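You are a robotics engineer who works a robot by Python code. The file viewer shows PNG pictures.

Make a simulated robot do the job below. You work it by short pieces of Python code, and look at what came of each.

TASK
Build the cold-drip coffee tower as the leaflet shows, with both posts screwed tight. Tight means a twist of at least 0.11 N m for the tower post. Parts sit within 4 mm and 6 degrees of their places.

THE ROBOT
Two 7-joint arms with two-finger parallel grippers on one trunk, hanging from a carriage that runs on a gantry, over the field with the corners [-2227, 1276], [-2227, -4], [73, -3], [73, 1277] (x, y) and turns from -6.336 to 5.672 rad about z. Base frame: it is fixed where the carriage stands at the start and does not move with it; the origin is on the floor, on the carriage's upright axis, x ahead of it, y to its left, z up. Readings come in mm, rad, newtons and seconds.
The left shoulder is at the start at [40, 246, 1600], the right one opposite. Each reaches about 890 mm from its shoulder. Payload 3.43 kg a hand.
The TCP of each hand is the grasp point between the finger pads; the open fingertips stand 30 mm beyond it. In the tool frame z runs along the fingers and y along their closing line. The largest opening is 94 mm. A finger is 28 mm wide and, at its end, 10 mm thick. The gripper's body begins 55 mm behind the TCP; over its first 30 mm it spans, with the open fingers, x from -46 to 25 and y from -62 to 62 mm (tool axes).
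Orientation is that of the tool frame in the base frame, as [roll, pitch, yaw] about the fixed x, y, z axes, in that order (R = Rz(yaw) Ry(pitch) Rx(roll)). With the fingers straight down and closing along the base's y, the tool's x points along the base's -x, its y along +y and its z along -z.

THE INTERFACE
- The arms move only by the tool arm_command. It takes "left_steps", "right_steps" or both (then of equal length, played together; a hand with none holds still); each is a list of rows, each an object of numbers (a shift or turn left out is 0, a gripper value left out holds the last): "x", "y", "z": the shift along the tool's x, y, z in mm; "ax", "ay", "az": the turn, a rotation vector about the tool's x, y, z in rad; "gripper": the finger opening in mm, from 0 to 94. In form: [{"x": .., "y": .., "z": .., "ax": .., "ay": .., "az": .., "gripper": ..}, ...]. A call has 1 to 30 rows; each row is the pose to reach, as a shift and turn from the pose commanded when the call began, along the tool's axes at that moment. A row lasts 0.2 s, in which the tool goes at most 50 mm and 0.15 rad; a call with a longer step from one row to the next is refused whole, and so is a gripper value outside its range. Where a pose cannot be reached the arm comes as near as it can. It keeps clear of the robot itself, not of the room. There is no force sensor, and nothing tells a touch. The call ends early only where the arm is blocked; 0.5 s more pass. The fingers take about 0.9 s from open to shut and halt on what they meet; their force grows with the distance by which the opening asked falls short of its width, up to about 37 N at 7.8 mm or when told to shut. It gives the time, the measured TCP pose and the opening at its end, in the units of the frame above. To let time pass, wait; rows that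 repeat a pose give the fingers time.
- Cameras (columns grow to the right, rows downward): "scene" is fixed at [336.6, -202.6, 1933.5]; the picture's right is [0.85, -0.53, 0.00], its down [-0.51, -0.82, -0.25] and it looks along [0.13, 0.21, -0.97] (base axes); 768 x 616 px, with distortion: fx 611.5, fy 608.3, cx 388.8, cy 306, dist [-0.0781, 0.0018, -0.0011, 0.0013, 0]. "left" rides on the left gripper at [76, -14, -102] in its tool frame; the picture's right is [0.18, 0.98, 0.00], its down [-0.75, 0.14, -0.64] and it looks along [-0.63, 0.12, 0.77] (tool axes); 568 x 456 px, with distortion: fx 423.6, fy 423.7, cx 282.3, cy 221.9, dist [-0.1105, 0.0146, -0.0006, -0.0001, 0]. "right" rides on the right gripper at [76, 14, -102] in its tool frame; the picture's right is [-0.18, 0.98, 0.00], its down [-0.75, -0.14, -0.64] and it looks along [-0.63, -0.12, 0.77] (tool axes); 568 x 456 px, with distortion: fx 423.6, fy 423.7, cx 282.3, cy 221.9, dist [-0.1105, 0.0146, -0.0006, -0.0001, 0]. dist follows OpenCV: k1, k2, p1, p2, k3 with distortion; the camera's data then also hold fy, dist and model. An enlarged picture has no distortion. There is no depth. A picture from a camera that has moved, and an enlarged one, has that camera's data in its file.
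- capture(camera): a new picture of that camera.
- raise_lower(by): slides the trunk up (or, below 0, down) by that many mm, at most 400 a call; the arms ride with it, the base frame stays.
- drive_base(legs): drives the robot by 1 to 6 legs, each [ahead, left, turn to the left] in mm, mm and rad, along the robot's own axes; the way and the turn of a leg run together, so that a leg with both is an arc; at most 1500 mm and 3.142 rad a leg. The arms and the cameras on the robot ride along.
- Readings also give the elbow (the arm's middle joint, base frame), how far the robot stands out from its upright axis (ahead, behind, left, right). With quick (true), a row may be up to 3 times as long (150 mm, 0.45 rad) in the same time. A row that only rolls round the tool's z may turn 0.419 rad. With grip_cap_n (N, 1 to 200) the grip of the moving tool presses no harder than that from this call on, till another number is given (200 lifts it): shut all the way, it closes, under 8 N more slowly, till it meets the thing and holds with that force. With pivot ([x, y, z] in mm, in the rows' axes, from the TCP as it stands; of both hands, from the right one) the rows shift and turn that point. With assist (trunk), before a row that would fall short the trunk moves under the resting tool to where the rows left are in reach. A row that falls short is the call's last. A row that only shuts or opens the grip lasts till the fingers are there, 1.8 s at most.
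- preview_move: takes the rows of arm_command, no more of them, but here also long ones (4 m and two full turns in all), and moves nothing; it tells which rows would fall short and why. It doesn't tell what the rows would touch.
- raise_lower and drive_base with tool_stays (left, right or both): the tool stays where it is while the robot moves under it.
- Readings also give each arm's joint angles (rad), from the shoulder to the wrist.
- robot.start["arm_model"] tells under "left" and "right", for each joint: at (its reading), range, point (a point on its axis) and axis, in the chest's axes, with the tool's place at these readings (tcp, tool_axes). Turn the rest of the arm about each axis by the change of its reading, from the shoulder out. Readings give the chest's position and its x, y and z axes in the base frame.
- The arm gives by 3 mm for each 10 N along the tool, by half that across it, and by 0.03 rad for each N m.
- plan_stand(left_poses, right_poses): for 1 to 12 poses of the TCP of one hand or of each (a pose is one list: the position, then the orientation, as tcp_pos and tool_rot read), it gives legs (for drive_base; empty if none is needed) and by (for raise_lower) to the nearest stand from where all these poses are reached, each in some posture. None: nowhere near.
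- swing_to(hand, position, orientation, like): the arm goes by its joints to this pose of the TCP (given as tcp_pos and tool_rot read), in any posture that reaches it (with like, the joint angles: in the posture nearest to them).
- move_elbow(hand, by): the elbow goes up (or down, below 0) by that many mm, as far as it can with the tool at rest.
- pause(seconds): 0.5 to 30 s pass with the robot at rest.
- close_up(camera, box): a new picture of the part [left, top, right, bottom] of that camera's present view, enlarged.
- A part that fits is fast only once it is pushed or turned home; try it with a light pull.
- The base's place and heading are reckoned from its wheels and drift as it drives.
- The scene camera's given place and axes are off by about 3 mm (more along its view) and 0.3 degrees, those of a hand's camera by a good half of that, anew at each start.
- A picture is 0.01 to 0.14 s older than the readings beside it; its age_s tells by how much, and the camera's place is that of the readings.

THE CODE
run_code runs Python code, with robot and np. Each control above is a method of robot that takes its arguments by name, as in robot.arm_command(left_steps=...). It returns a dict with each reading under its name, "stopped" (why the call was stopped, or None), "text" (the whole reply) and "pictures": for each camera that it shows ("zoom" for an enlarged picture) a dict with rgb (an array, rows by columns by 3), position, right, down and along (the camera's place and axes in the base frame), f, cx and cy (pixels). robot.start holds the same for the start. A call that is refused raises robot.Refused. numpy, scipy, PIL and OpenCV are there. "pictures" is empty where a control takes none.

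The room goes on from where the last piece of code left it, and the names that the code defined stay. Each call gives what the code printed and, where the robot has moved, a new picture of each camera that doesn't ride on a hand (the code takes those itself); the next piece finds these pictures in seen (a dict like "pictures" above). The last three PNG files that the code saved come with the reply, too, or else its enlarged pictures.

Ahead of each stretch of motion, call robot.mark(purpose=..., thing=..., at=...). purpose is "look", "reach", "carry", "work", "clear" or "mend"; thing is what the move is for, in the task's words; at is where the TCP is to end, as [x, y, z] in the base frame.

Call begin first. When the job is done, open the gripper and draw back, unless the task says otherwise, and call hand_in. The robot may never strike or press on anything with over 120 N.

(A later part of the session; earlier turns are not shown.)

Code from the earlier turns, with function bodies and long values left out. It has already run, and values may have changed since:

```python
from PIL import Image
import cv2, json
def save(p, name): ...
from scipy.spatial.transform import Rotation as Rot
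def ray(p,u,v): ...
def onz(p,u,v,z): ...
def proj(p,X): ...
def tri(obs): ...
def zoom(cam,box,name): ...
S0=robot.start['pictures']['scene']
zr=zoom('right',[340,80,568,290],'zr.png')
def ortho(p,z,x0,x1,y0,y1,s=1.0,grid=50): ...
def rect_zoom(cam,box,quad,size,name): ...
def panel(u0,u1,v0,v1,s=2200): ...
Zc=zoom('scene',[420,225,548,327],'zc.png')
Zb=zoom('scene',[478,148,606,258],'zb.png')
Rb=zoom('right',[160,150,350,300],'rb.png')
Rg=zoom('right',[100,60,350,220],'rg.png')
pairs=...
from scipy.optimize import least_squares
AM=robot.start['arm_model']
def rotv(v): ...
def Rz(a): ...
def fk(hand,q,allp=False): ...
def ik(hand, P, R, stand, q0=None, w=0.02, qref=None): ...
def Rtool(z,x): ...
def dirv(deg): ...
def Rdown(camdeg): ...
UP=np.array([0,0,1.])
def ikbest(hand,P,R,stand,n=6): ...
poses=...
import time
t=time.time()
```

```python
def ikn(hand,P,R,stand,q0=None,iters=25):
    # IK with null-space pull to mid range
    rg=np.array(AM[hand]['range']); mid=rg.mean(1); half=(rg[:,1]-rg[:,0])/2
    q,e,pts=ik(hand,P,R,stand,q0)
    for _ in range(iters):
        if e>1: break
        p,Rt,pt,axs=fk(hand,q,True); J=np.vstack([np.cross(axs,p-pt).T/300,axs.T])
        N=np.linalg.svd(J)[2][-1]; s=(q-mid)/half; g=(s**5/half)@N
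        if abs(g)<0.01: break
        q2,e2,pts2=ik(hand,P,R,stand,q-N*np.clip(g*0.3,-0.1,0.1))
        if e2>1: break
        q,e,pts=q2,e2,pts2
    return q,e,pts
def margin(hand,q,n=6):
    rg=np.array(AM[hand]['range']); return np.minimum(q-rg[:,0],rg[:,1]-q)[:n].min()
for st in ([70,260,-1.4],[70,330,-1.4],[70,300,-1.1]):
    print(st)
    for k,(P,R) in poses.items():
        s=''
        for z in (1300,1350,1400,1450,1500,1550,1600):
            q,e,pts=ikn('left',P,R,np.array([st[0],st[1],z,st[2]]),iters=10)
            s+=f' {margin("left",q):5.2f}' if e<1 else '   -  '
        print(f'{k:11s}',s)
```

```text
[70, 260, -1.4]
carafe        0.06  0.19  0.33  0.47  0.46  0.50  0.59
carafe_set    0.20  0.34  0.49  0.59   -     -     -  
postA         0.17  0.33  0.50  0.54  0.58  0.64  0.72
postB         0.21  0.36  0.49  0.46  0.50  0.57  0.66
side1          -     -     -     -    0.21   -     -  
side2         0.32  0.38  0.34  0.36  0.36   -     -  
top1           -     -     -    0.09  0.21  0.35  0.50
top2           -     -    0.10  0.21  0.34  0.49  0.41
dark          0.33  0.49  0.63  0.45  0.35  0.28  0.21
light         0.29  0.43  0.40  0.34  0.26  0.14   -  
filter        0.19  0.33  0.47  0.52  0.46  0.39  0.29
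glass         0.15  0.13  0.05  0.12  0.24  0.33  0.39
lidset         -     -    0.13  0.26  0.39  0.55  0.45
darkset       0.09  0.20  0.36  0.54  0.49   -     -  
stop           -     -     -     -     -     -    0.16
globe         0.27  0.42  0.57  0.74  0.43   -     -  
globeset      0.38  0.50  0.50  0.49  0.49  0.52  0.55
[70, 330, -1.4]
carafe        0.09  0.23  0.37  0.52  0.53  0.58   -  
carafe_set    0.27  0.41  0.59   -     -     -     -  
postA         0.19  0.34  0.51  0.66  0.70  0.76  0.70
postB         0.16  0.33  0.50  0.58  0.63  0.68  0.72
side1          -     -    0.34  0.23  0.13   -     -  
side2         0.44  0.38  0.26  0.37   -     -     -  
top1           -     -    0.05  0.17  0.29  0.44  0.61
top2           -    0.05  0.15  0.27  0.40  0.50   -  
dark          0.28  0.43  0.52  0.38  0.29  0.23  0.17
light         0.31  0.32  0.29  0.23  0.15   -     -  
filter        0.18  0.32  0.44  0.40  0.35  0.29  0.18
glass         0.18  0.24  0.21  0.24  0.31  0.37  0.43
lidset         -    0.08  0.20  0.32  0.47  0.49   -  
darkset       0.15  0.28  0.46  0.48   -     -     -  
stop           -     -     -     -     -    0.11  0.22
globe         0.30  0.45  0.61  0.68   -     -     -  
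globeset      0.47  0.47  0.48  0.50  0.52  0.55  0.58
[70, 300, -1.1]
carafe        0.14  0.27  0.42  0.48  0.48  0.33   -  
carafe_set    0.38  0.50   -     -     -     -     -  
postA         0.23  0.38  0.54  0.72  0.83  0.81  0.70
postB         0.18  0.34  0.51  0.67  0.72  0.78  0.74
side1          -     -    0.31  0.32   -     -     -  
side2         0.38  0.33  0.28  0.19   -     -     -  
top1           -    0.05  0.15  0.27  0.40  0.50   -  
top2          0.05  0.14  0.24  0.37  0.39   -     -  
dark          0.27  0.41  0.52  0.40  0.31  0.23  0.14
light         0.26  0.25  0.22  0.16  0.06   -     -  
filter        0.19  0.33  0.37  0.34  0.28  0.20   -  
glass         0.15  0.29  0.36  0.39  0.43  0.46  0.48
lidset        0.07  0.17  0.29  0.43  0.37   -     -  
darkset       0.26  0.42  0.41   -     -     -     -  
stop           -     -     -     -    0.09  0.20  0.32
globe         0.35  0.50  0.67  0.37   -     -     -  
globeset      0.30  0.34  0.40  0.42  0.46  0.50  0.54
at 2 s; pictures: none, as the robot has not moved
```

```python
robot.mark(purpose='reach', thing='carafe', at=[379,-90,957])
res=robot.drive_base(legs=[[-32,37,-1.45]])
print(res['text'])
assert res['stopped'] is None
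res=robot.raise_lower(by=-140)
print(res['text'])
L2=robot.capture(camera='left')['pictures']['left']; save(L2,'l.png')
R2=robot.capture(camera='right')['pictures']['right']; save(R2,'r.png')
```

```text
clock: 6.2
left_tcp_pos: [378.0, -89.1, 1106.9]
left_tool_rot: [-3.142, 0.0, 1.689]
left_gripper_width: 94.1
left_joint angles: [-0.021, 0.01, 0.019, 1.778, 0.056, -1.758, -0.075]
left_elbow: [325.4, 265.2, 1261.7]
right_tcp_pos: [34.5, -202.7, 1134.4]
right_tool_rot: [3.141, -0.001, 1.689]
right_gripper_width: 93.9
right_joint angles: [0.257, -0.089, -0.3, 1.503, -0.037, -1.775, 0.347]
right_elbow: [-117.8, 124.9, 1282.3]
trunk travel left (down, up): [-753.0, 28.0]
robot x, y, heading: [69.5, 304.1, -1.449]
stands out: [546.0, 94.0, 323.0, 308.0]
chest position: [68.4, 301.0, 1599.2]
chest axes: [[0.118, -0.993, -0.0001], [0.993, 0.118, 0.0001], [-0.0001, -0.0001, 1.0]]
clock: 8.5
left_tcp_pos: [377.6, -90.4, 967.1]
left_tool_rot: [-3.142, 0.0, 1.688]
left_gripper_width: 94.1
left_joint angles: [-0.021, 0.01, 0.017, 1.777, 0.063, -1.756, -0.079]
left_elbow: [324.0, 269.4, 1121.2]
right_tcp_pos: [32.6, -201.8, 995.1]
right_tool_rot: [3.141, -0.001, 1.689]
right_gripper_width: 93.9
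right_joint angles: [0.257, -0.089, -0.3, 1.503, -0.035, -1.773, 0.347]
right_elbow: [-119.4, 125.0, 1143.0]
trunk travel left (down, up): [-613.0, 168.0]
robot x, y, heading: [69.6, 304.1, -1.449]
stands out: [546.0, 94.0, 323.0, 308.0]
chest position: [67.9, 300.7, 1461.9]
chest axes: [[0.1177, -0.993, 0.0], [0.993, 0.1177, 0.0], [0.0, 0.0, 1.0]]
at 8 s; pictures: scene, l.png, r.png
```

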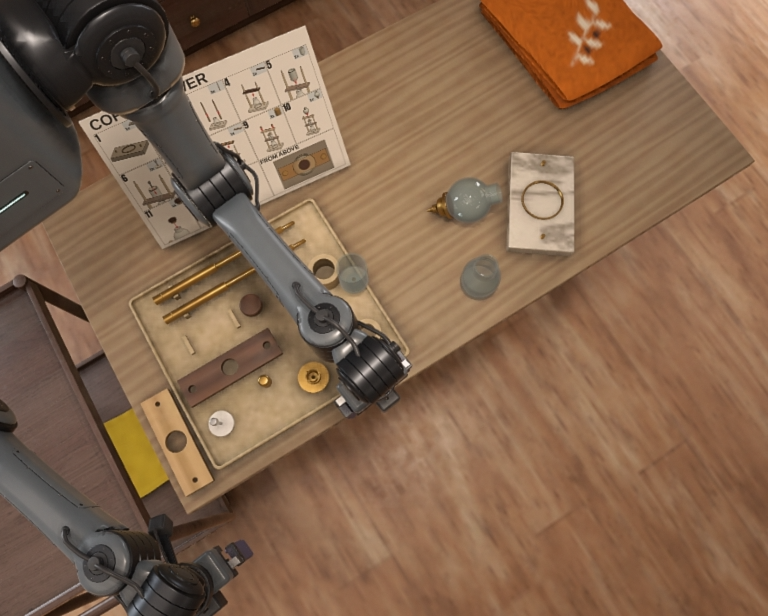

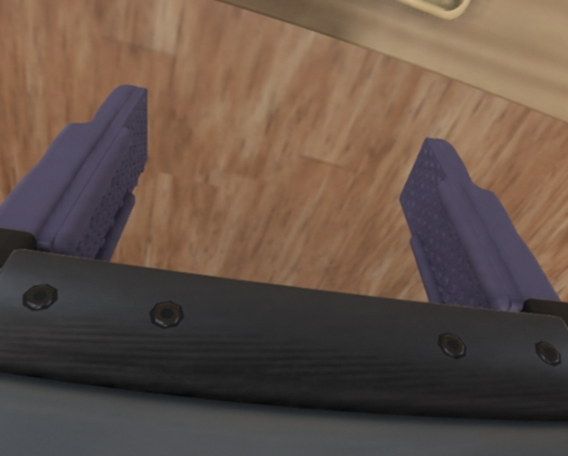

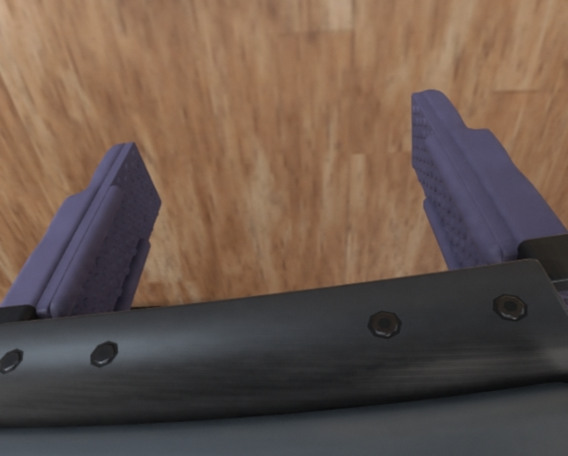

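```python
from scipy.spatial.transform import Slerp
def rpy(r): return Rot.from_euler('xyz',r).as_matrix()
ST={'res':res}
def meas(hand='left'):
    r=ST['res']; return np.array(r[hand+'_tcp_pos'],float), rpy(r[hand+'_tool_rot'])
def stand():
    r=ST['res']; a=np.array(r['chest axes']); return np.r_[r['chest position'],np.arctan2(a[0][1],a[0][0])]
CMD={h:meas(h) for h in ('left','right')}
print(res['left_tool_rot'],res['left_tcp_pos'])
def ang(Ra,Rb): return np.linalg.norm(Rot.from_matrix(Ra.T@Rb).as_rotvec())
def plan(wps,hand='left',v=42,w=0.135,blend=40,ease=True,vend=None,start=None):
    """wps: list of (P,R[,grip]); returns list of (P,R,grip or None)"""
    P0,R0_=CMD[hand] if start is None else start
    Ps=[np.array(P0,float)];Rs=[R0_];G=[None]
    for wp in wps:
        Ps.append(np.array(wp[0],float));Rs.append(Rs[-1] if wp[1] is None else wp[1]);G.append(wp[2] if len(wp)>2 else None)
    T=[0]
    for i in range(1,len(Ps)): T.append(T[-1]+max(np.linalg.norm(Ps[i]-Ps[i-1])/v,ang(Rs[i-1],Rs[i])/w,1e-3))
    T=np.array(T);Ps=np.array(Ps);sl=Slerp(T,Rot.from_matrix(np.array(Rs)))
    def pos(t):
        p=np.array([np.interp(t,T,Ps[:,k]) for k in range(3)])
        for i in range(1,len(T)-1):
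            b=min(blend/v,(T[i]-T[i-1])/2,(T[i+1]-T[i])/2)
            if b>0 and abs(t-T[i])<b:
                v0=(Ps[i]-Ps[i-1])/(T[i]-T[i-1]);v1=(Ps[i+1]-Ps[i])/(T[i+1]-T[i])
                p=p+(v1-v0)*(b-abs(t-T[i]))**2/(4*b)
        return p
    tot=T[-1]
    if ease and tot>1.0:
        n=max(int(np.ceil(tot+1.3)),2); wt=np.ones(n); wt[0]=0.5; wt[-1]=0.35
        if n>3: wt[-2]=0.85
    else:
        n=max(int(np.ceil(tot-1e-6)),1); wt=np.ones(n)
    ts=np.cumsum(wt)/wt.sum()*tot; ts[-1]=tot
    out=[]
    for t in ts:
        i=min(np.searchsorted(T,t-1e-9),len(T)-1)
        out.append((pos(t),sl(min(t,tot)).as_matrix(),G[i]))
    return out
def torows(path,hand='left'):
    P0,R0_=CMD[hand]; rows=[]
    for P,R,g in path:
        d=R0_.T@(P-P0); a=Rot.from_matrix(R0_.T@R).as_rotvec()
        r=dict(x=float(d[0]),y=float(d[1]),z=float(d[2]),ax=float(a[0]),ay=float(a[1]),az=float(a[2]))
        if g is not None: r['gripper']=float(g)
        rows.append(r)
    return rows
LOG=[]
def status(hand='left'):
    P,R=meas(hand); Pc,Rc=CMD[hand]; r=ST['res']
    e=Rot.from_matrix(R@Rc.T).as_rotvec()*1000
    print(f"t={r['clock']} stop={r['stopped']} tcp={P} d={P-Pc} drot(mrad)={e} grip={r[hand+'_gripper_width']} q={np.round(r[hand+'_joint angles'],2).tolist()} elbow={np.array(r[hand+'_elbow'])} chestz={r['chest position'][2]}")
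def run(path,hand='left',**kw):
    for i in range(0,len(path),30):
        ch=path[i:i+30]
        r=robot.arm_command(**{hand+'_steps':torows(ch,hand)},**kw)
        ST['res']=r; CMD[hand]=(ch[-1][0].copy(),ch[-1][1].copy()); LOG.append((CMD[hand],meas(hand)))
        if r['stopped']:
            print(r['text']); status(hand); raise RuntimeError('stopped: '+str(r['stopped']))
    status(hand); return r
def go(wps,hand='left',cap=None,**kw):
    return run(plan(wps,hand,**kw),hand,**({} if cap is None else {'grip_cap_n':cap}))
def grip(wd,hand='left',cap=None):
    r=robot.arm_command(**{hand+'_steps':[{'gripper':float(wd)}]},**({} if cap is None else {'grip_cap_n':cap})); ST['res']=r; status(hand); return r
def prev(wps,hand='left',**kw):
    p=plan(wps,hand,**kw); n=len(p)
    if n>30: p=[p[int(round(i))] for i in np.linspace(0,n-1,30)]
    print(n,'rows;',robot.preview_move(**{hand+'_steps':torows(p,hand)})['text'])
def cap_(cam,name=None):
    p=robot.capture(camera=cam)['pictures'][cam]
    if name: save(p,name)
    return p
def circ(C,r,n=(0,0,1),k=72):
    n=np.array(n,float);n/=np.linalg.norm(n);a=np.cross(n,[0.3,0.9,0.1]);a/=np.linalg.norm(a);b=np.cross(n,a)
    t=np.linspace(0,2*np.pi,k); return np.array(C,float)+r*(np.outer(np.cos(t),a)+np.outer(np.sin(t),b))
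def overlay(p,curves,name=None,s=1,col=(0,255,0)):
    im=cv2.resize(p['rgb'],None,fx=s,fy=s,interpolation=cv2.INTER_CUBIC) if s!=1 else p['rgb'].copy()
    for c in curves:
        uv=(np.atleast_2d(proj(p,c))+0.5)*s-0.5
        if len(uv)==1: cv2.drawMarker(im,tuple(int(round(x)) for x in uv[0]),col,cv2.MARKER_CROSS,9,1)
        else: cv2.polylines(im,[np.round(uv*16).astype(np.int32)],False,col,1,cv2.LINE_AA,4)
    if name: Image.fromarray(im).save(name)
    return im
def fitcirc(p,pts,z):
    X=np.array([onz(p,u,v,z) for u,v in pts])[:,:2]
    A=np.c_[2*X,np.ones(len(X))]; s=np.linalg.lstsq(A,(X**2).sum(1),rcond=None)[0]
    r=np.sqrt(s[2]+s[0]**2+s[1]**2); return np.r_[s[:2],z],round(float(r),2),round(float(np.abs(np.linalg.norm(X-s[:2],axis=1)-r).max()),2)
bot=[(237,340),(250,392),(290,433),(355,452),(410,439),(445,405)]
top=[(324,240),(345,196),(395,176),(445,196),(469,250),(450,292),(402,313),(350,296)]
for z in (760,770,780): print(fitcirc(Zc,bot,z))
for z in (870,880,890,900): print(fitcirc(Zc,top,z))
```

```text
[-3.142, 0.0, 1.688] [377.6, -90.4, 967.1]
(array([676.5,   1.8, 760. ]), 37.97, 0.34)
(array([673.6,   0. , 770. ]), 37.65, 0.34)
(array([670.7,  -1.7, 780. ]), 37.32, 0.33)
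(array([674.5,   1.3, 870. ]), 22.11, 0.25)
(array([671.3,  -0.6, 880. ]), 21.9, 0.25)
(array([668.2,  -2.6, 890. ]), 21.69, 0.25)
(array([665. ,  -4.5, 900. ]), 21.48, 0.25)
at 8 s; pictures: none, as the robot has not moved
```

```python
robot.mark(purpose='reach', thing='carafe', at=[674,0,880])
wp=[([662,0,965],Rdown(170),75)]
prev(wp)
go(wp)
L3=cap_('left','l.png')
print({k:v for k,v in L3.items() if k!='rgb'})
```

```text
11 rows; every row is in reach
t=11.0 stop=None tcp=[663.9   0.7 965.2] d=[1.9 0.7 0.2] drot(mrad)=[0.1 4.  0.9] grip=74.8 q=[0.11, 0.16, 0.63, 1.52, 0.42, -1.73, 0.22] elbow=[ 396.   238.8 1135.4] chestz=1461.8
{'position': array([ 586.7,    0.4, 1067.8]), 'right': array([-0.,  1.,  0.]), 'down': array([0.8, 0. , 0.6]), 'along': array([ 0.6,  0. , -0.8]), 'f': 423.6, 'cx': 282.3, 'cy': 221.9, 'fy': 423.7, 'dist': array([-0.1,  0. , -0. , -0. ,  0. ]), 'model': 'radial', 'age_s': 0.103}
at 11 s; pictures: scene, l.png
```

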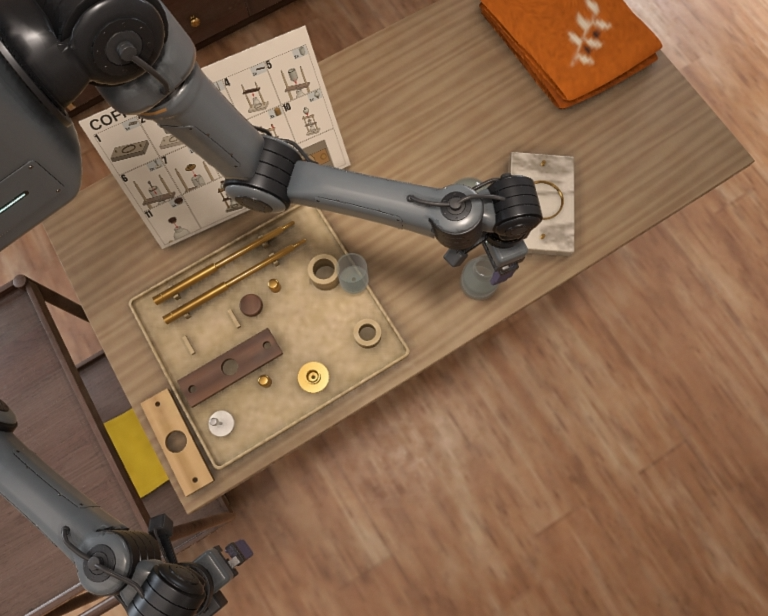

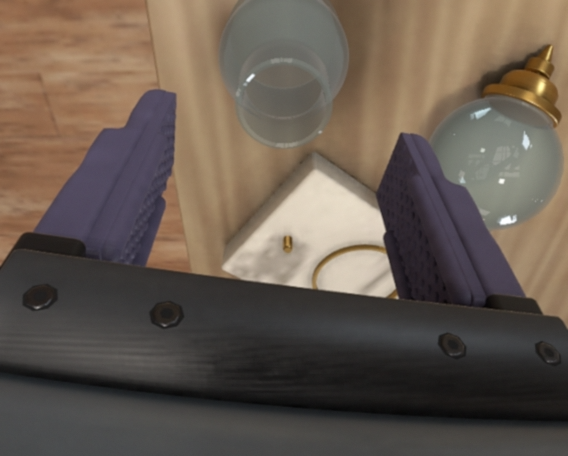

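```python
La=zoom('left',[195,0,385,152],'a.png')
Lb=zoom('left',[215,145,405,297],'b.png')
Lg=zoom('left',[400,30,568,235],'c.png')
```

```text
at 11 s; pictures: a.png, b.png, c.png
```

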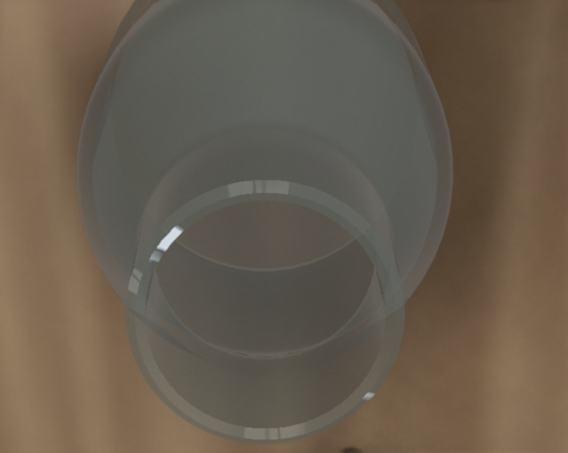

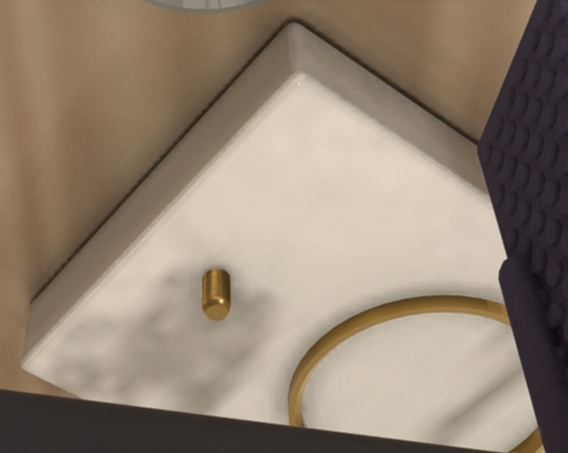

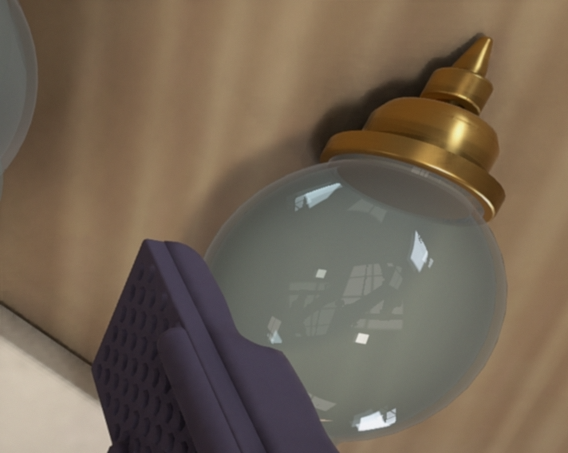

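```python
topL=[(127,315),(150,245),(200,196),(265,180),(335,199),(385,252),(404,315),(375,392),(325,430),(265,441),(200,427),(150,383)]
for z in (870,880,890): print(fitcirc(La,topL,z))
for z in (790,800,810):
    a,b=onz(Lb,299,74,z),onz(Lb,21,368,z); a2,b2=onz(Zb,198,551,z),onz(Zb,558,578,z)
    print(z,a,b,np.linalg.norm(a-b),a2,b2,np.linalg.norm(a2-b2))
ringL=[(289,400),(305,355),(350,317),(400,300),(450,295),(500,300)]
ringS=[(267,290),(290,222),(380,183),(470,224),(502,300),(470,372),(390,403),(300,368)]
for z in (795,805): print(fitcirc(Lb,ringL,z),fitcirc(Zb,ringS,z))
print('tip',tri([(Lg,487,36),(zr,463,41)]),tri([(Lg,487,36),(Rg,487,86)]),tri([(Lg,487,36),(S0,428,210)]))
print('stud',tri([(Lb,216,312),(zr,153,337)]),tri([(Lb,216,312),(Rb,113,232)]),tri([(Lb,216,312),(Zb,388,487)]))
print('cA',tri([(Lb,299,74),(Rb,111,85)]),tri([(Lb,299,74),(Zb,198,551)]),tri([(Lb,293,20),(Zb,182,578)]))
```

```text
(array([676.4,   2.3, 870. ]), 24.01, 0.44)
(array([671.8,   2.2, 880. ]), 22.8, 0.42)
(array([667.3,   2.1, 890. ]), 21.58, 0.4)
790 [764.7  28.5 790. ] [876.5 -53.6 790. ] 138.6251582760564 [760.9  25.5 790. ] [865.7 -52.2 790. ] 130.47666310538781
800 [758.3  27.4 800. ] [866.  -51.7 800. ] 133.6350517866375 [757.2  23.5 800. ] [861.1 -53.5 800. ] 129.33563413201318
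810 [751.9  26.4 810. ] [855.6 -49.7 810. ] 128.6449452972186 [753.5  21.5 810. ] [856.4 -54.8 810. ] 128.19460515863852
(array([883.6,  77.5, 795. ]), 45.33, 0.46) (array([875.1,  71.4, 795. ]), 43.68, 0.64)
(array([872.7,  74.7, 805. ]), 43.67, 0.44) (array([870.3,  69. , 805. ]), 43.3, 0.63)
tip (array([664.9, 185.1, 778.2]), [2.4, 2.4]) (array([660.3, 179.4, 789.8]), [2.3, 2.3]) (array([661. , 172.1, 803.1]), [1.9, 1.9])
stud (array([839.6,   8. , 798.6]), [2.4, 2.4]) (array([806.5,   7.2, 835.8]), [0.8, 0.8]) (array([821.9,   5.6, 819.6]), [2.0, 2.0])
cA (array([742.8,  25.1, 822.9]), [0.8, 0.8]) (array([759. ,  25.9, 797.3]), [2.0, 2.0]) (array([757.6,  25.6, 772.2]), [2.2, 2.2])
at 11 s; pictures: none, as the robot has not moved
```

```python
C=np.array([668.2,2.1,888])
overlay(La,[circ(C,21.8),circ(C-[0,0,22],21.8),circ(C-[0,0,60],37.5),circ(C-[0,0,113],37.5)],'a.png',s=1.5)
Cs=np.array([668.8,-2.2,888])
overlay(Zc,[circ(Cs,21.8),circ(Cs-[0,0,22],21.8),circ(Cs-[0,0,60],37.5),circ(Cs-[0,0,113],37.5)],'b.png')
```

```text
at 11 s; pictures: a.png, b.png
```

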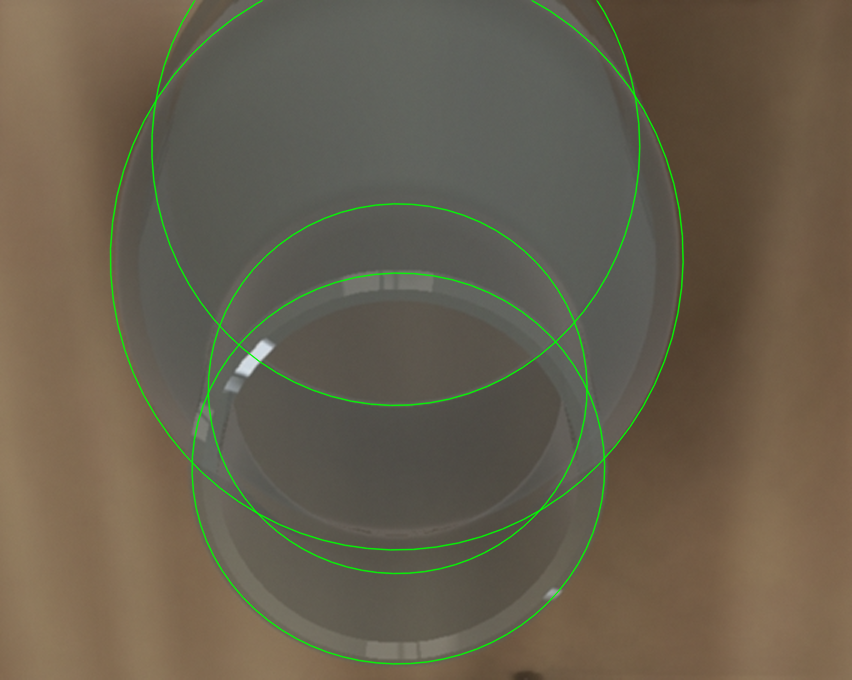

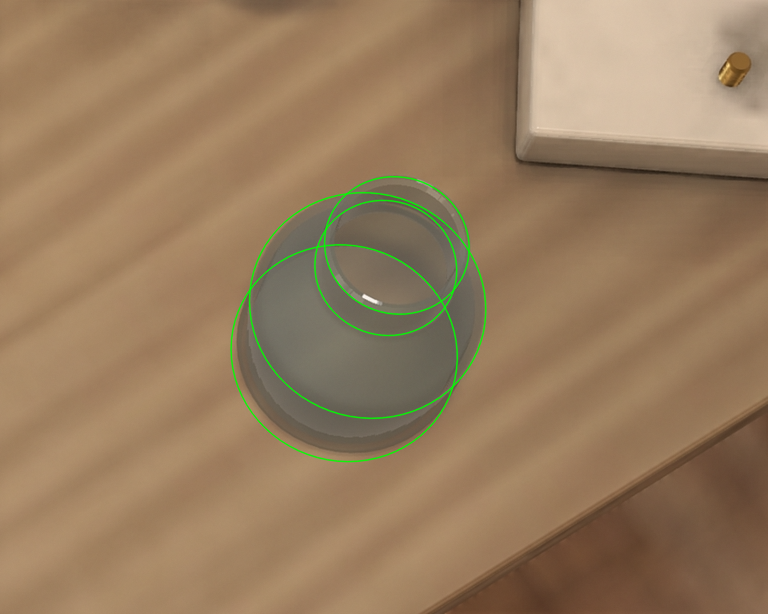

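```python
Fa=zoom('left',[110,80,225,172],'a.png'); Fb=zoom('left',[350,120,465,212],'b.png')
def tool_cam(p,hand='left'):
    P,R=meas(hand); q=dict(p)
    q['position']=R.T@(p['position']-P)
    for k in ('right','down','along'): q[k]=R.T@p[k]
    return q
Fat,Fbt=tool_cam(Fa),tool_cam(Fb)
np.set_printoptions(precision=4); print(Fat['position'],Fat['right'],Fat['down'],Fat['along']); np.set_printoptions(precision=1)
w_=74.8/2
def fing(s): return [np.array([[14,s*w_,-20],[14,s*w_,30],[-14,s*w_,30],[-14,s*w_,-20]]),np.array([[0,s*w_,30]]),np.array([[0,s*w_,0]])]
overlay(Fat,fing(-1),'a.png',s=1.5); overlay(Fbt,fing(1),'b.png',s=1.5);
```

```text
[  76.3977  -13.6903 -102.2871] [ 0.1835  0.983  -0.0006] [-0.7529  0.1402 -0.643 ] [-0.632   0.1185  0.7658]
at 11 s; pictures: a.png, b.png
```

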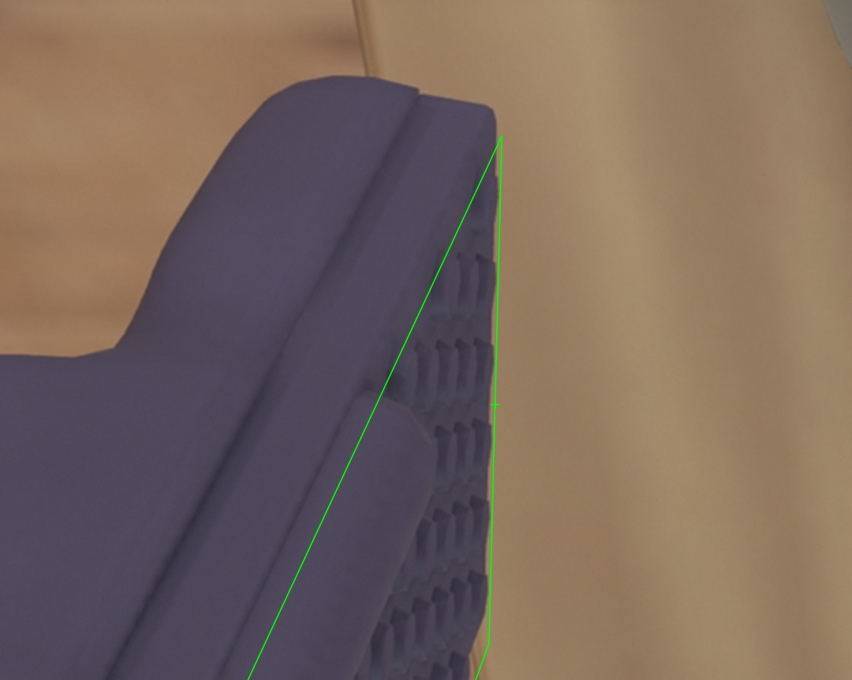

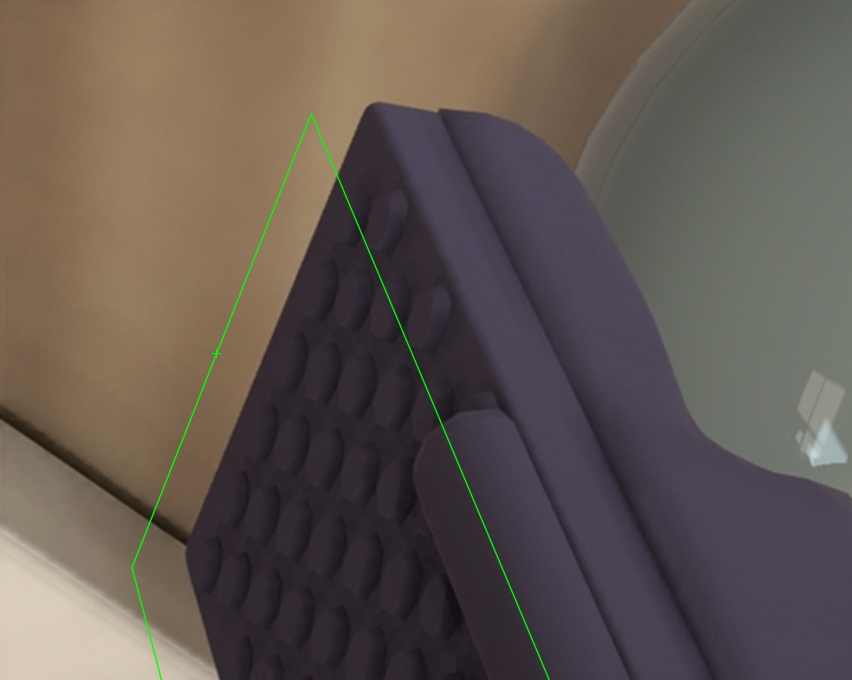

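```python
cs=[onz(Fat,497/1.5,110/1.5,30),onz(Fat,483/1.5,625/1.5,30),onz(Fbt,372/1.5,100/1.5,30),onz(Fbt,186/1.5,553/1.5,30)]
print(np.array(cs), np.mean(cs,0))
DC=np.array([-np.mean(cs,0)[0],-np.mean(cs,0)[1],0.])
def fixcam(p):
    P,R=meas('left'); q=dict(p); q['raw']={k:p[k] for k in ('position','right','down','along')}; q['pose']=(P,R); q['position']=p['position']+R@DC; return q
def lz(box,name=None):
    z=robot.close_up(camera='left',box=[int(b) for b in box])['pictures']['zoom']
    if name: save(z,name)
    return fixcam(z)
def lcap(name='l.png'): return fixcam(cap_('left',name))
La,Lb,Lg,L3=[fixcam(p) for p in (La,Lb,Lg,L3)]
Cc=fitcirc(La,topL,888)[0]; print(Cc)
robot.mark(purpose='reach', thing='carafe', at=[Cc[0],Cc[1],899])
def bias(hand='left'): return meas(hand)[0]-CMD[hand][0]
go([([Cc[0]-1,Cc[1]-0.4,930],Rdown(170),62),([Cc[0]-1,Cc[1]-0.4,899],Rdown(170),62)],v=30)
L4=lcap(); La2=lz([150,20,450,260],'a.png')
```

```text
[[ 15.2 -37.6  30. ]
 [-13.  -37.7  30. ]
 [ 15.2  40.1  30. ]
 [-12.6  40.   30. ]] [ 1.2  1.2 30. ]
[669.2   0.8 888. ]
t=12.1 stop=None tcp=[668.8  -0.  898.9] d=[ 0.6 -0.4 -0.1] drot(mrad)=[ 0.5  6.  -1.1] grip=62.0 q=[0.17, 0.12, 0.71, 1.31, 0.38, -1.52, 0.18] elbow=[ 385.5  218.2 1137.3] chestz=1461.8
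at 12 s; pictures: scene, l.png, a.png
```

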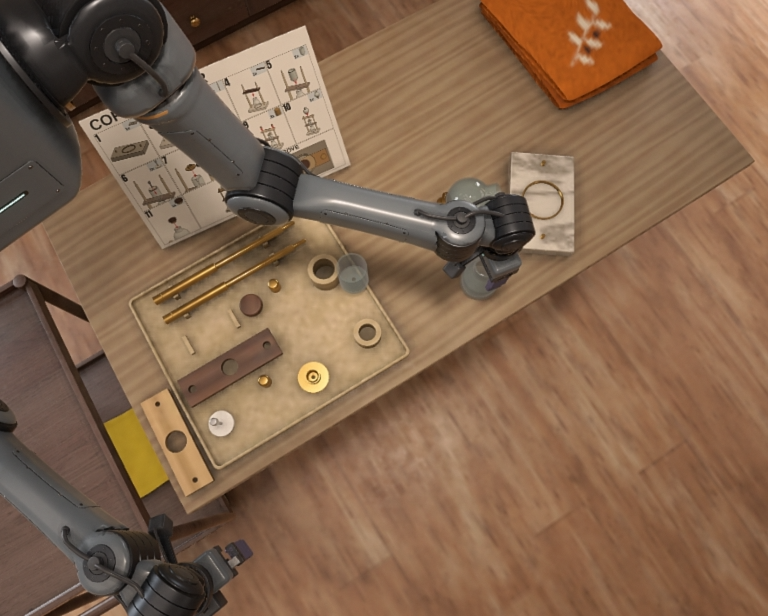

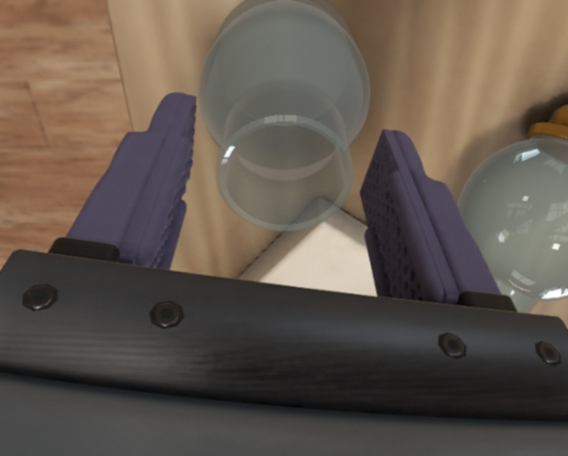

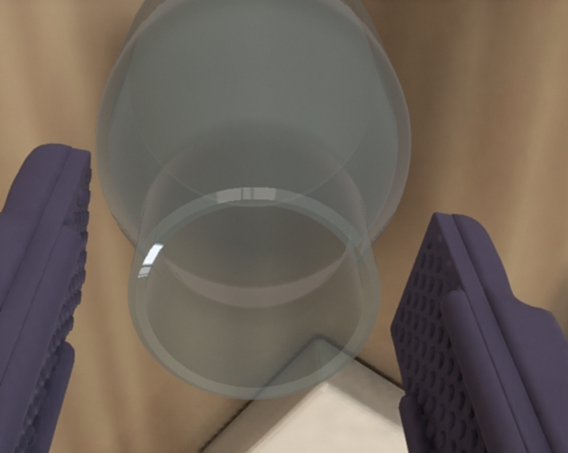

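```python
def fit3(obs,C0,r0,n=(0,0,1),fixr=False,fixz=False):
    def f(x):
        z=C0[2] if fixz else x[2]; r=r0 if fixr else x[3]; e=[]
        for p,pts in obs:
            for u,v in pts: e.append(np.linalg.norm(onz(p,u,v,z)[:2]-x[:2])-r)
        return np.r_[e,1e-4*(x[2]-C0[2]),1e-4*(x[3]-r0)]
    s=least_squares(f,np.r_[C0,r0]); return s.x[:3],round(float(s.x[3]),2),round(float(np.abs(s.fun).max()),2)
top2=[(128,290),(148,238),(200,198),(250,187),(310,198),(360,238),(381,295),(360,352),(310,389),(255,399),(195,387),(148,348)]
print(fit3([(La,topL),(La2,top2)],Cc,21.8), fit3([(La2,top2)],Cc,21.8,fixr=True))
grip(0,cap=20)
```

```text
(array([671. ,   0.8, 883.8]), 22.56, 0.67) (array([667.5,   0.7, 888.7]), 21.8, 0.32)
t=13.7 stop=None tcp=[667.4   1.2 898.1] d=[-0.8  0.8 -0.9] drot(mrad)=[-0.9  4.2 -1.1] grip=43.1 q=[0.17, 0.12, 0.71, 1.32, 0.38, -1.53, 0.18] elbow=[ 391.   221.  1135.2] chestz=1461.8
at 14 s; pictures: scene
```

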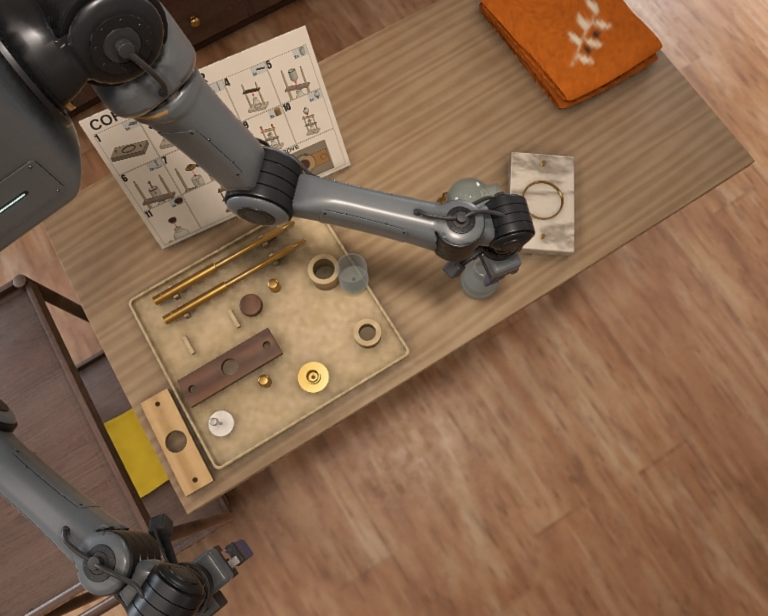

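```python
robot.mark(purpose='carry', thing='carafe', at=[868,71,926])
P=CMD['left'][0]
wp=[(P+[0,0,65],Rdown(170)),([867,71,965],Rdown(150)),([867,71,945],Rdown(150))]
prev(wp,v=36)
go(wp,v=36,blend=30)
L5=lcap(); Za=zoom('scene',[478,148,606,258],'a.png')
```

```text
10 rows; every row is in reach
t=16.2 stop=None tcp=[866.1  72.9 946.9] d=[-0.9  1.9  1.9] drot(mrad)=[-0.3  4.8  2. ] grip=42.7 q=[0.38, 0.59, 0.96, 0.74, 0.07, -1.43, -0.21] elbow=[ 538.2  198.9 1221.8] chestz=1461.8
at 16 s; pictures: scene, l.png, a.png
```

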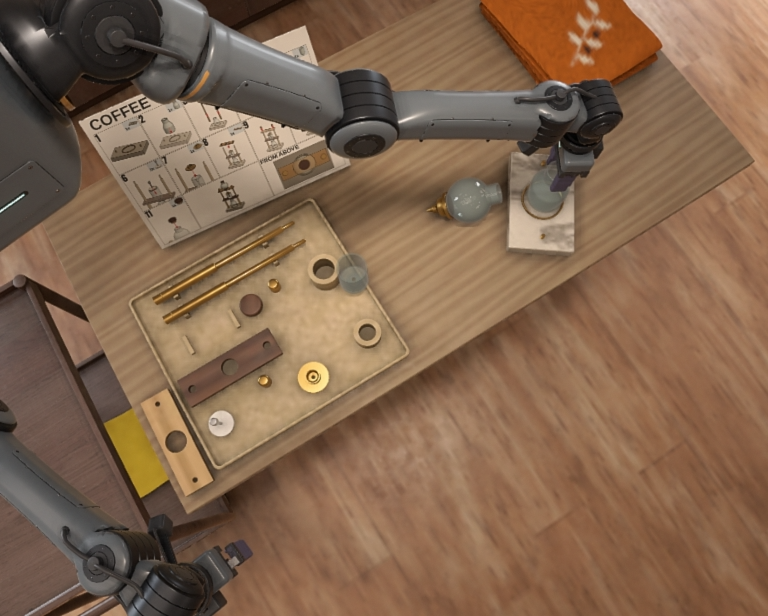

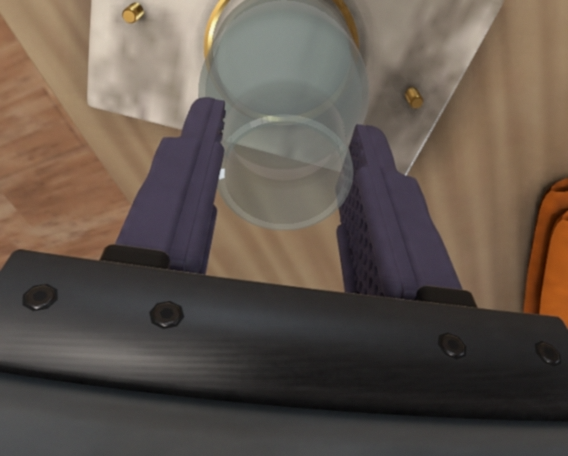

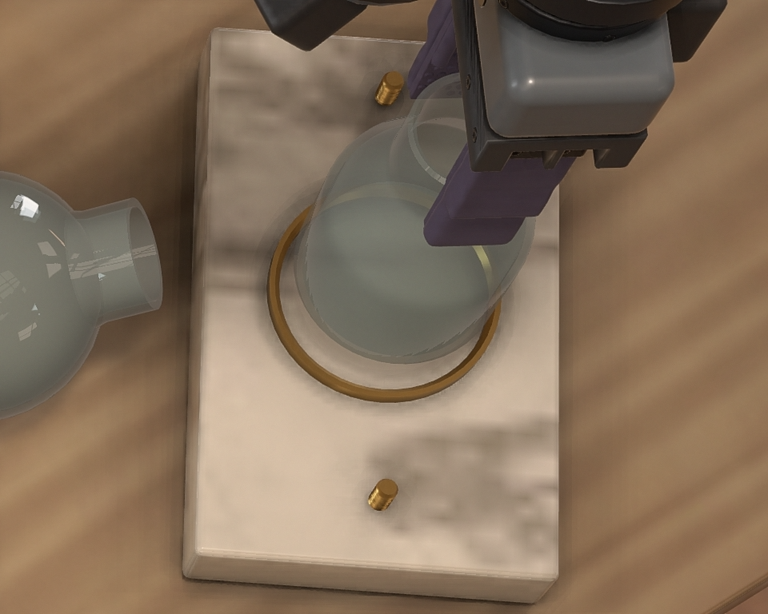

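```python
Ls1=lz([86,0,181,76],'a.png'); Ls2=lz([366,60,461,136],'b.png'); Lr=lz([185,0,385,160],'c.png')
```

```text
at 16 s; pictures: a.png, b.png, c.png
```

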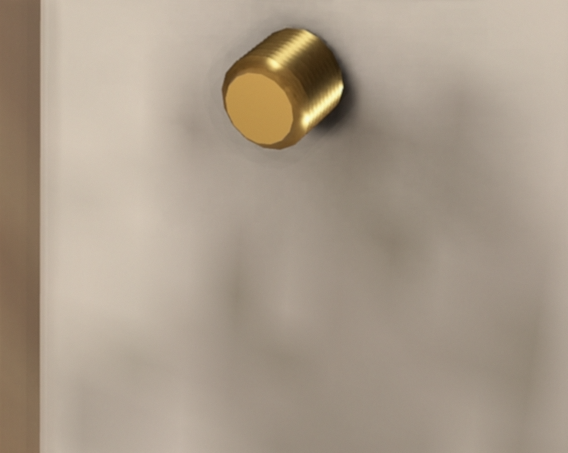

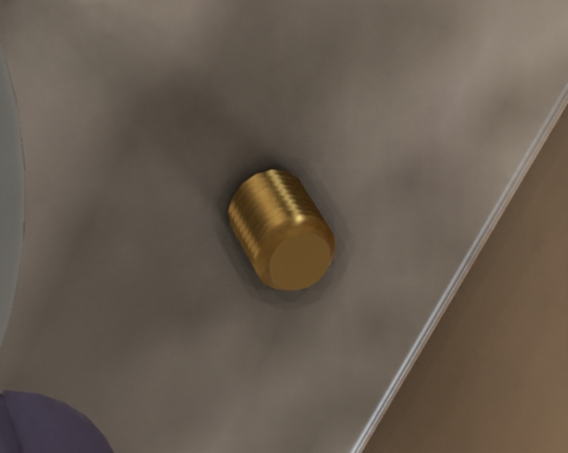

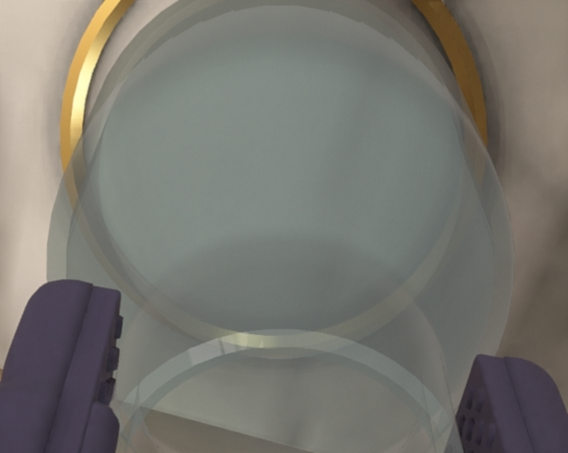

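```python
s1,e=tri([(Ls1,259,109),(Lb,216,312)]); print(s1,e)
for z in (818,822,826):
    a,b=onz(Ls1,259,109,z),onz(Ls2,300,261,z); a2,b2=onz(Zb,388,487,z),onz(Zb,393,79,z)
    print(z,a,b,np.linalg.norm(a-b),(a+b)/2,'|',a2,b2,np.linalg.norm(a2-b2))
# stud base
print(fitcirc(Ls1,[(344,85),(335,50),(305,28),(280,29)],808), fitcirc(Ls2,[(228,215),(238,186),(270,169),(295,176)],808))
print(fitcirc(Ls1,[(222,98),(230,126),(252,145),(275,149),(298,137)],821))
print('ring',fitcirc(Lr,[(60,130),(68,75),(100,5),(487,130),(480,75),(455,12),(75,215)],812))
print('neck',fit3([(Lr,[(135,385),(190,348),(275,329),(360,350),(430,402)])],[866,72,936],21.8,fixr=True,fixz=True), meas()[0])
print('carafe bottom scene',fitcirc(Za,[(294,262),(305,312),(345,352),(400,364),(450,351)],831.5), 'ring scene',fitcirc(Zb,ringS,812))
```

```text
[816.8   5.9 827.1] [0.1, 0.1]
818 [817.6   2.3 818. ] [916.1 135.9 818. ] 165.93882592621284 [866.9  69.1 818. ] | [821.8   3.9 818. ] [916.8 133.3 818. ] 160.55692590577422
822 [817.2   3.9 822. ] [914.  135.2 822. ] 163.06042049375927 [865.6  69.6 822. ] | [820.    3.2 822. ] [914.7 132.1 822. ] 159.98119510916013
826 [816.8   5.5 826. ] [911.9 134.5 826. ] 160.1820150613058 [864.4  70.  826. ] | [818.3   2.4 826. ] [912.6 130.9 826. ] 159.40546431254597
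(array([817.1,   4.3, 808. ]), 3.91, 0.03) (array([914. , 135.1, 808. ]), 3.97, 0.01)
(array([817.3,   3.9, 821. ]), 3.7, 0.08)
ring (array([865.4,  69.8, 812. ]), 42.89, 0.29)
neck (array([865.5,  70.2, 936. ]), 21.8, 0.21) [866.1  72.9 946.9]
carafe bottom scene (array([864.4,  66.9, 831.5]), 35.02, 0.37) ring scene (array([867. ,  67.3, 812. ]), 43.03, 0.63)
at 16 s; pictures: none, as the robot has not moved
```

```python
t_=tool_cam(L5['raw']); print(t_['position'])
go([([866.3,70.8,925],Rdown(150))],v=10)
Za=zoom('scene',[478,148,606,258],'a.png'); Lr2=lz([185,0,385,160],'c.png'); L6=lcap()
print(tool_cam(L6['raw'])['position'])
```

```text
[  75.1  -15.  -101.4]
t=17.2 stop=None tcp=[867.3  72.5 930. ] d=[1.  1.7 5. ] drot(mrad)=[-1.   7.5  2. ] grip=42.7 q=[0.4, 0.61, 0.95, 0.64, 0.06, -1.36, -0.21] elbow=[ 546.5  195.9 1226.3] chestz=1462.1
[  75.7  -14.1 -102.2]
at 17 s; pictures: scene, a.png, c.png, l.png
```

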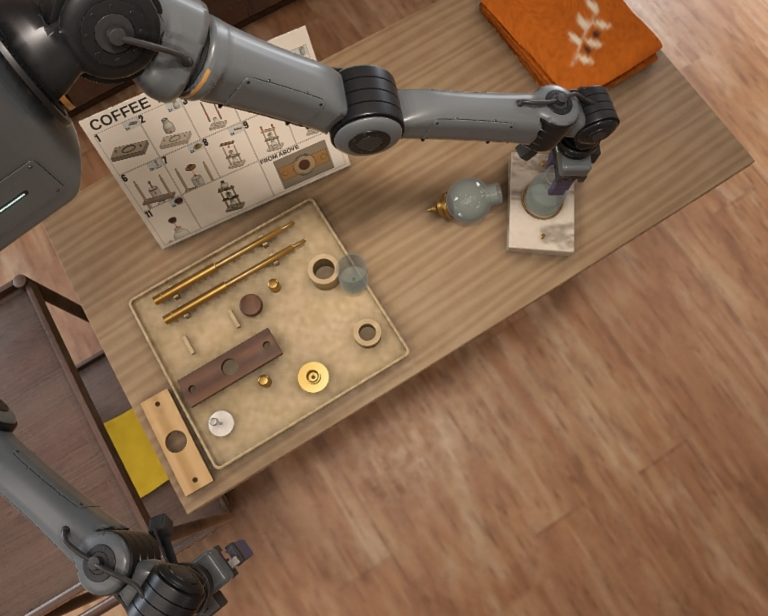

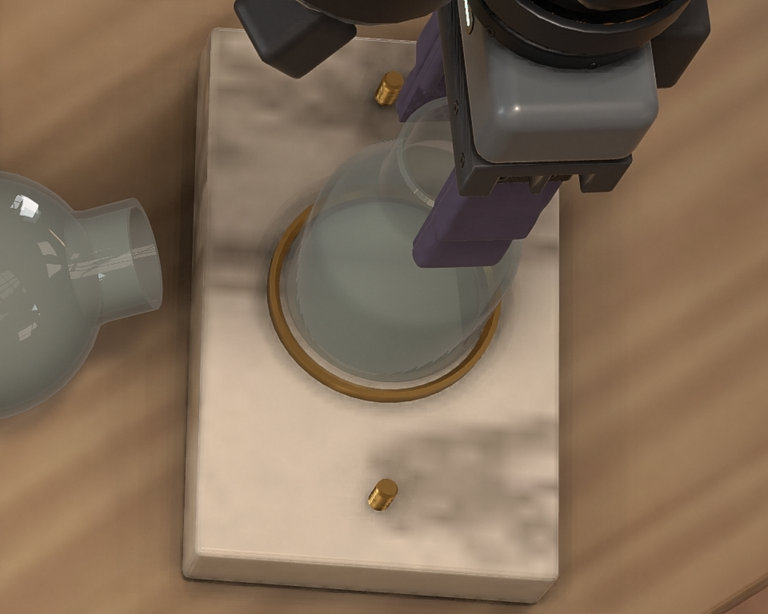

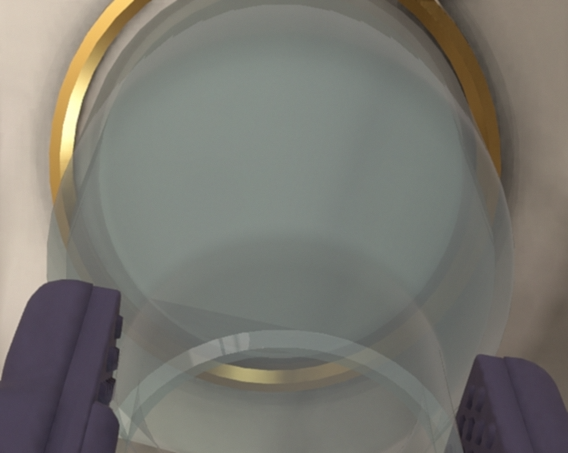

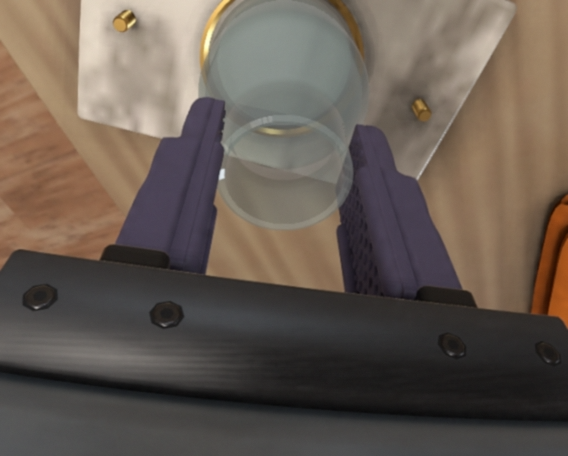

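```python
def dz_between(p,a,b,za):
    A=onz(p,*a,za); zs=np.arange(za-400,za+400,0.1); o,w=ray(p,*b); X=o+np.outer((zs-o[2])/w[2],w)
    d=np.linalg.norm(X[:,:2]-A[:2],axis=1); i=d.argmin(); return round(zs[i]-za,1),round(d[i],2)
print(dz_between(Zb,(198,551),(182,578),812),dz_between(Zb,(558,578),(537,603),812),dz_between(Lb,(299,74),(293,20),812))
Zr=zoom('scene',[510,170,574,228],'a.png')
Lr3=lz([190,0,270,100],'b.png'); Lr4=lz([310,0,390,110],'c.png')
```

```text
(np.float64(-29.0), np.float64(0.34)) (np.float64(-26.5), np.float64(0.24)) (np.float64(-25.6), np.float64(0.03))
at 17 s; pictures: a.png, b.png, c.png
```

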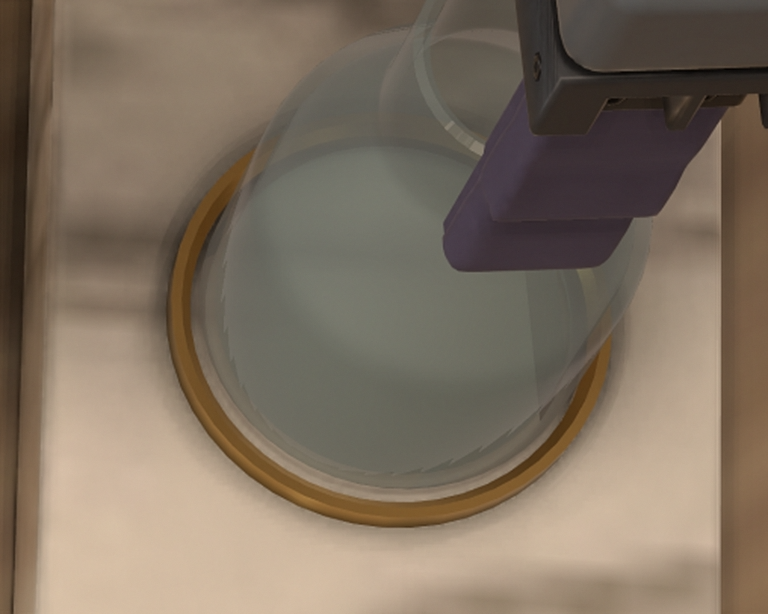

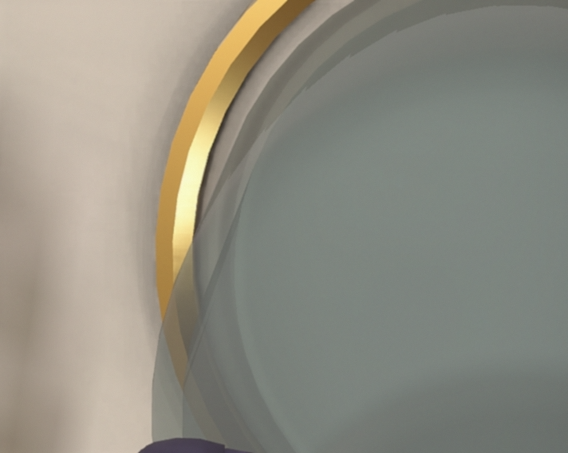

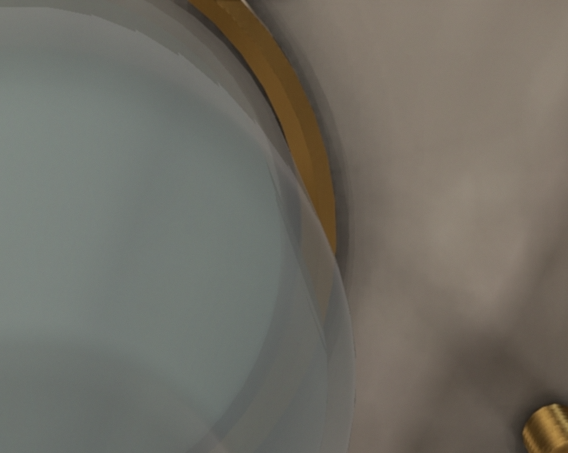

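```python
Pa=zoom('scene',[140,245,240,335],'a.png'); Pb=zoom('scene',[220,205,320,295],'b.png')
```

```text
at 17 s; pictures: a.png, b.png
```

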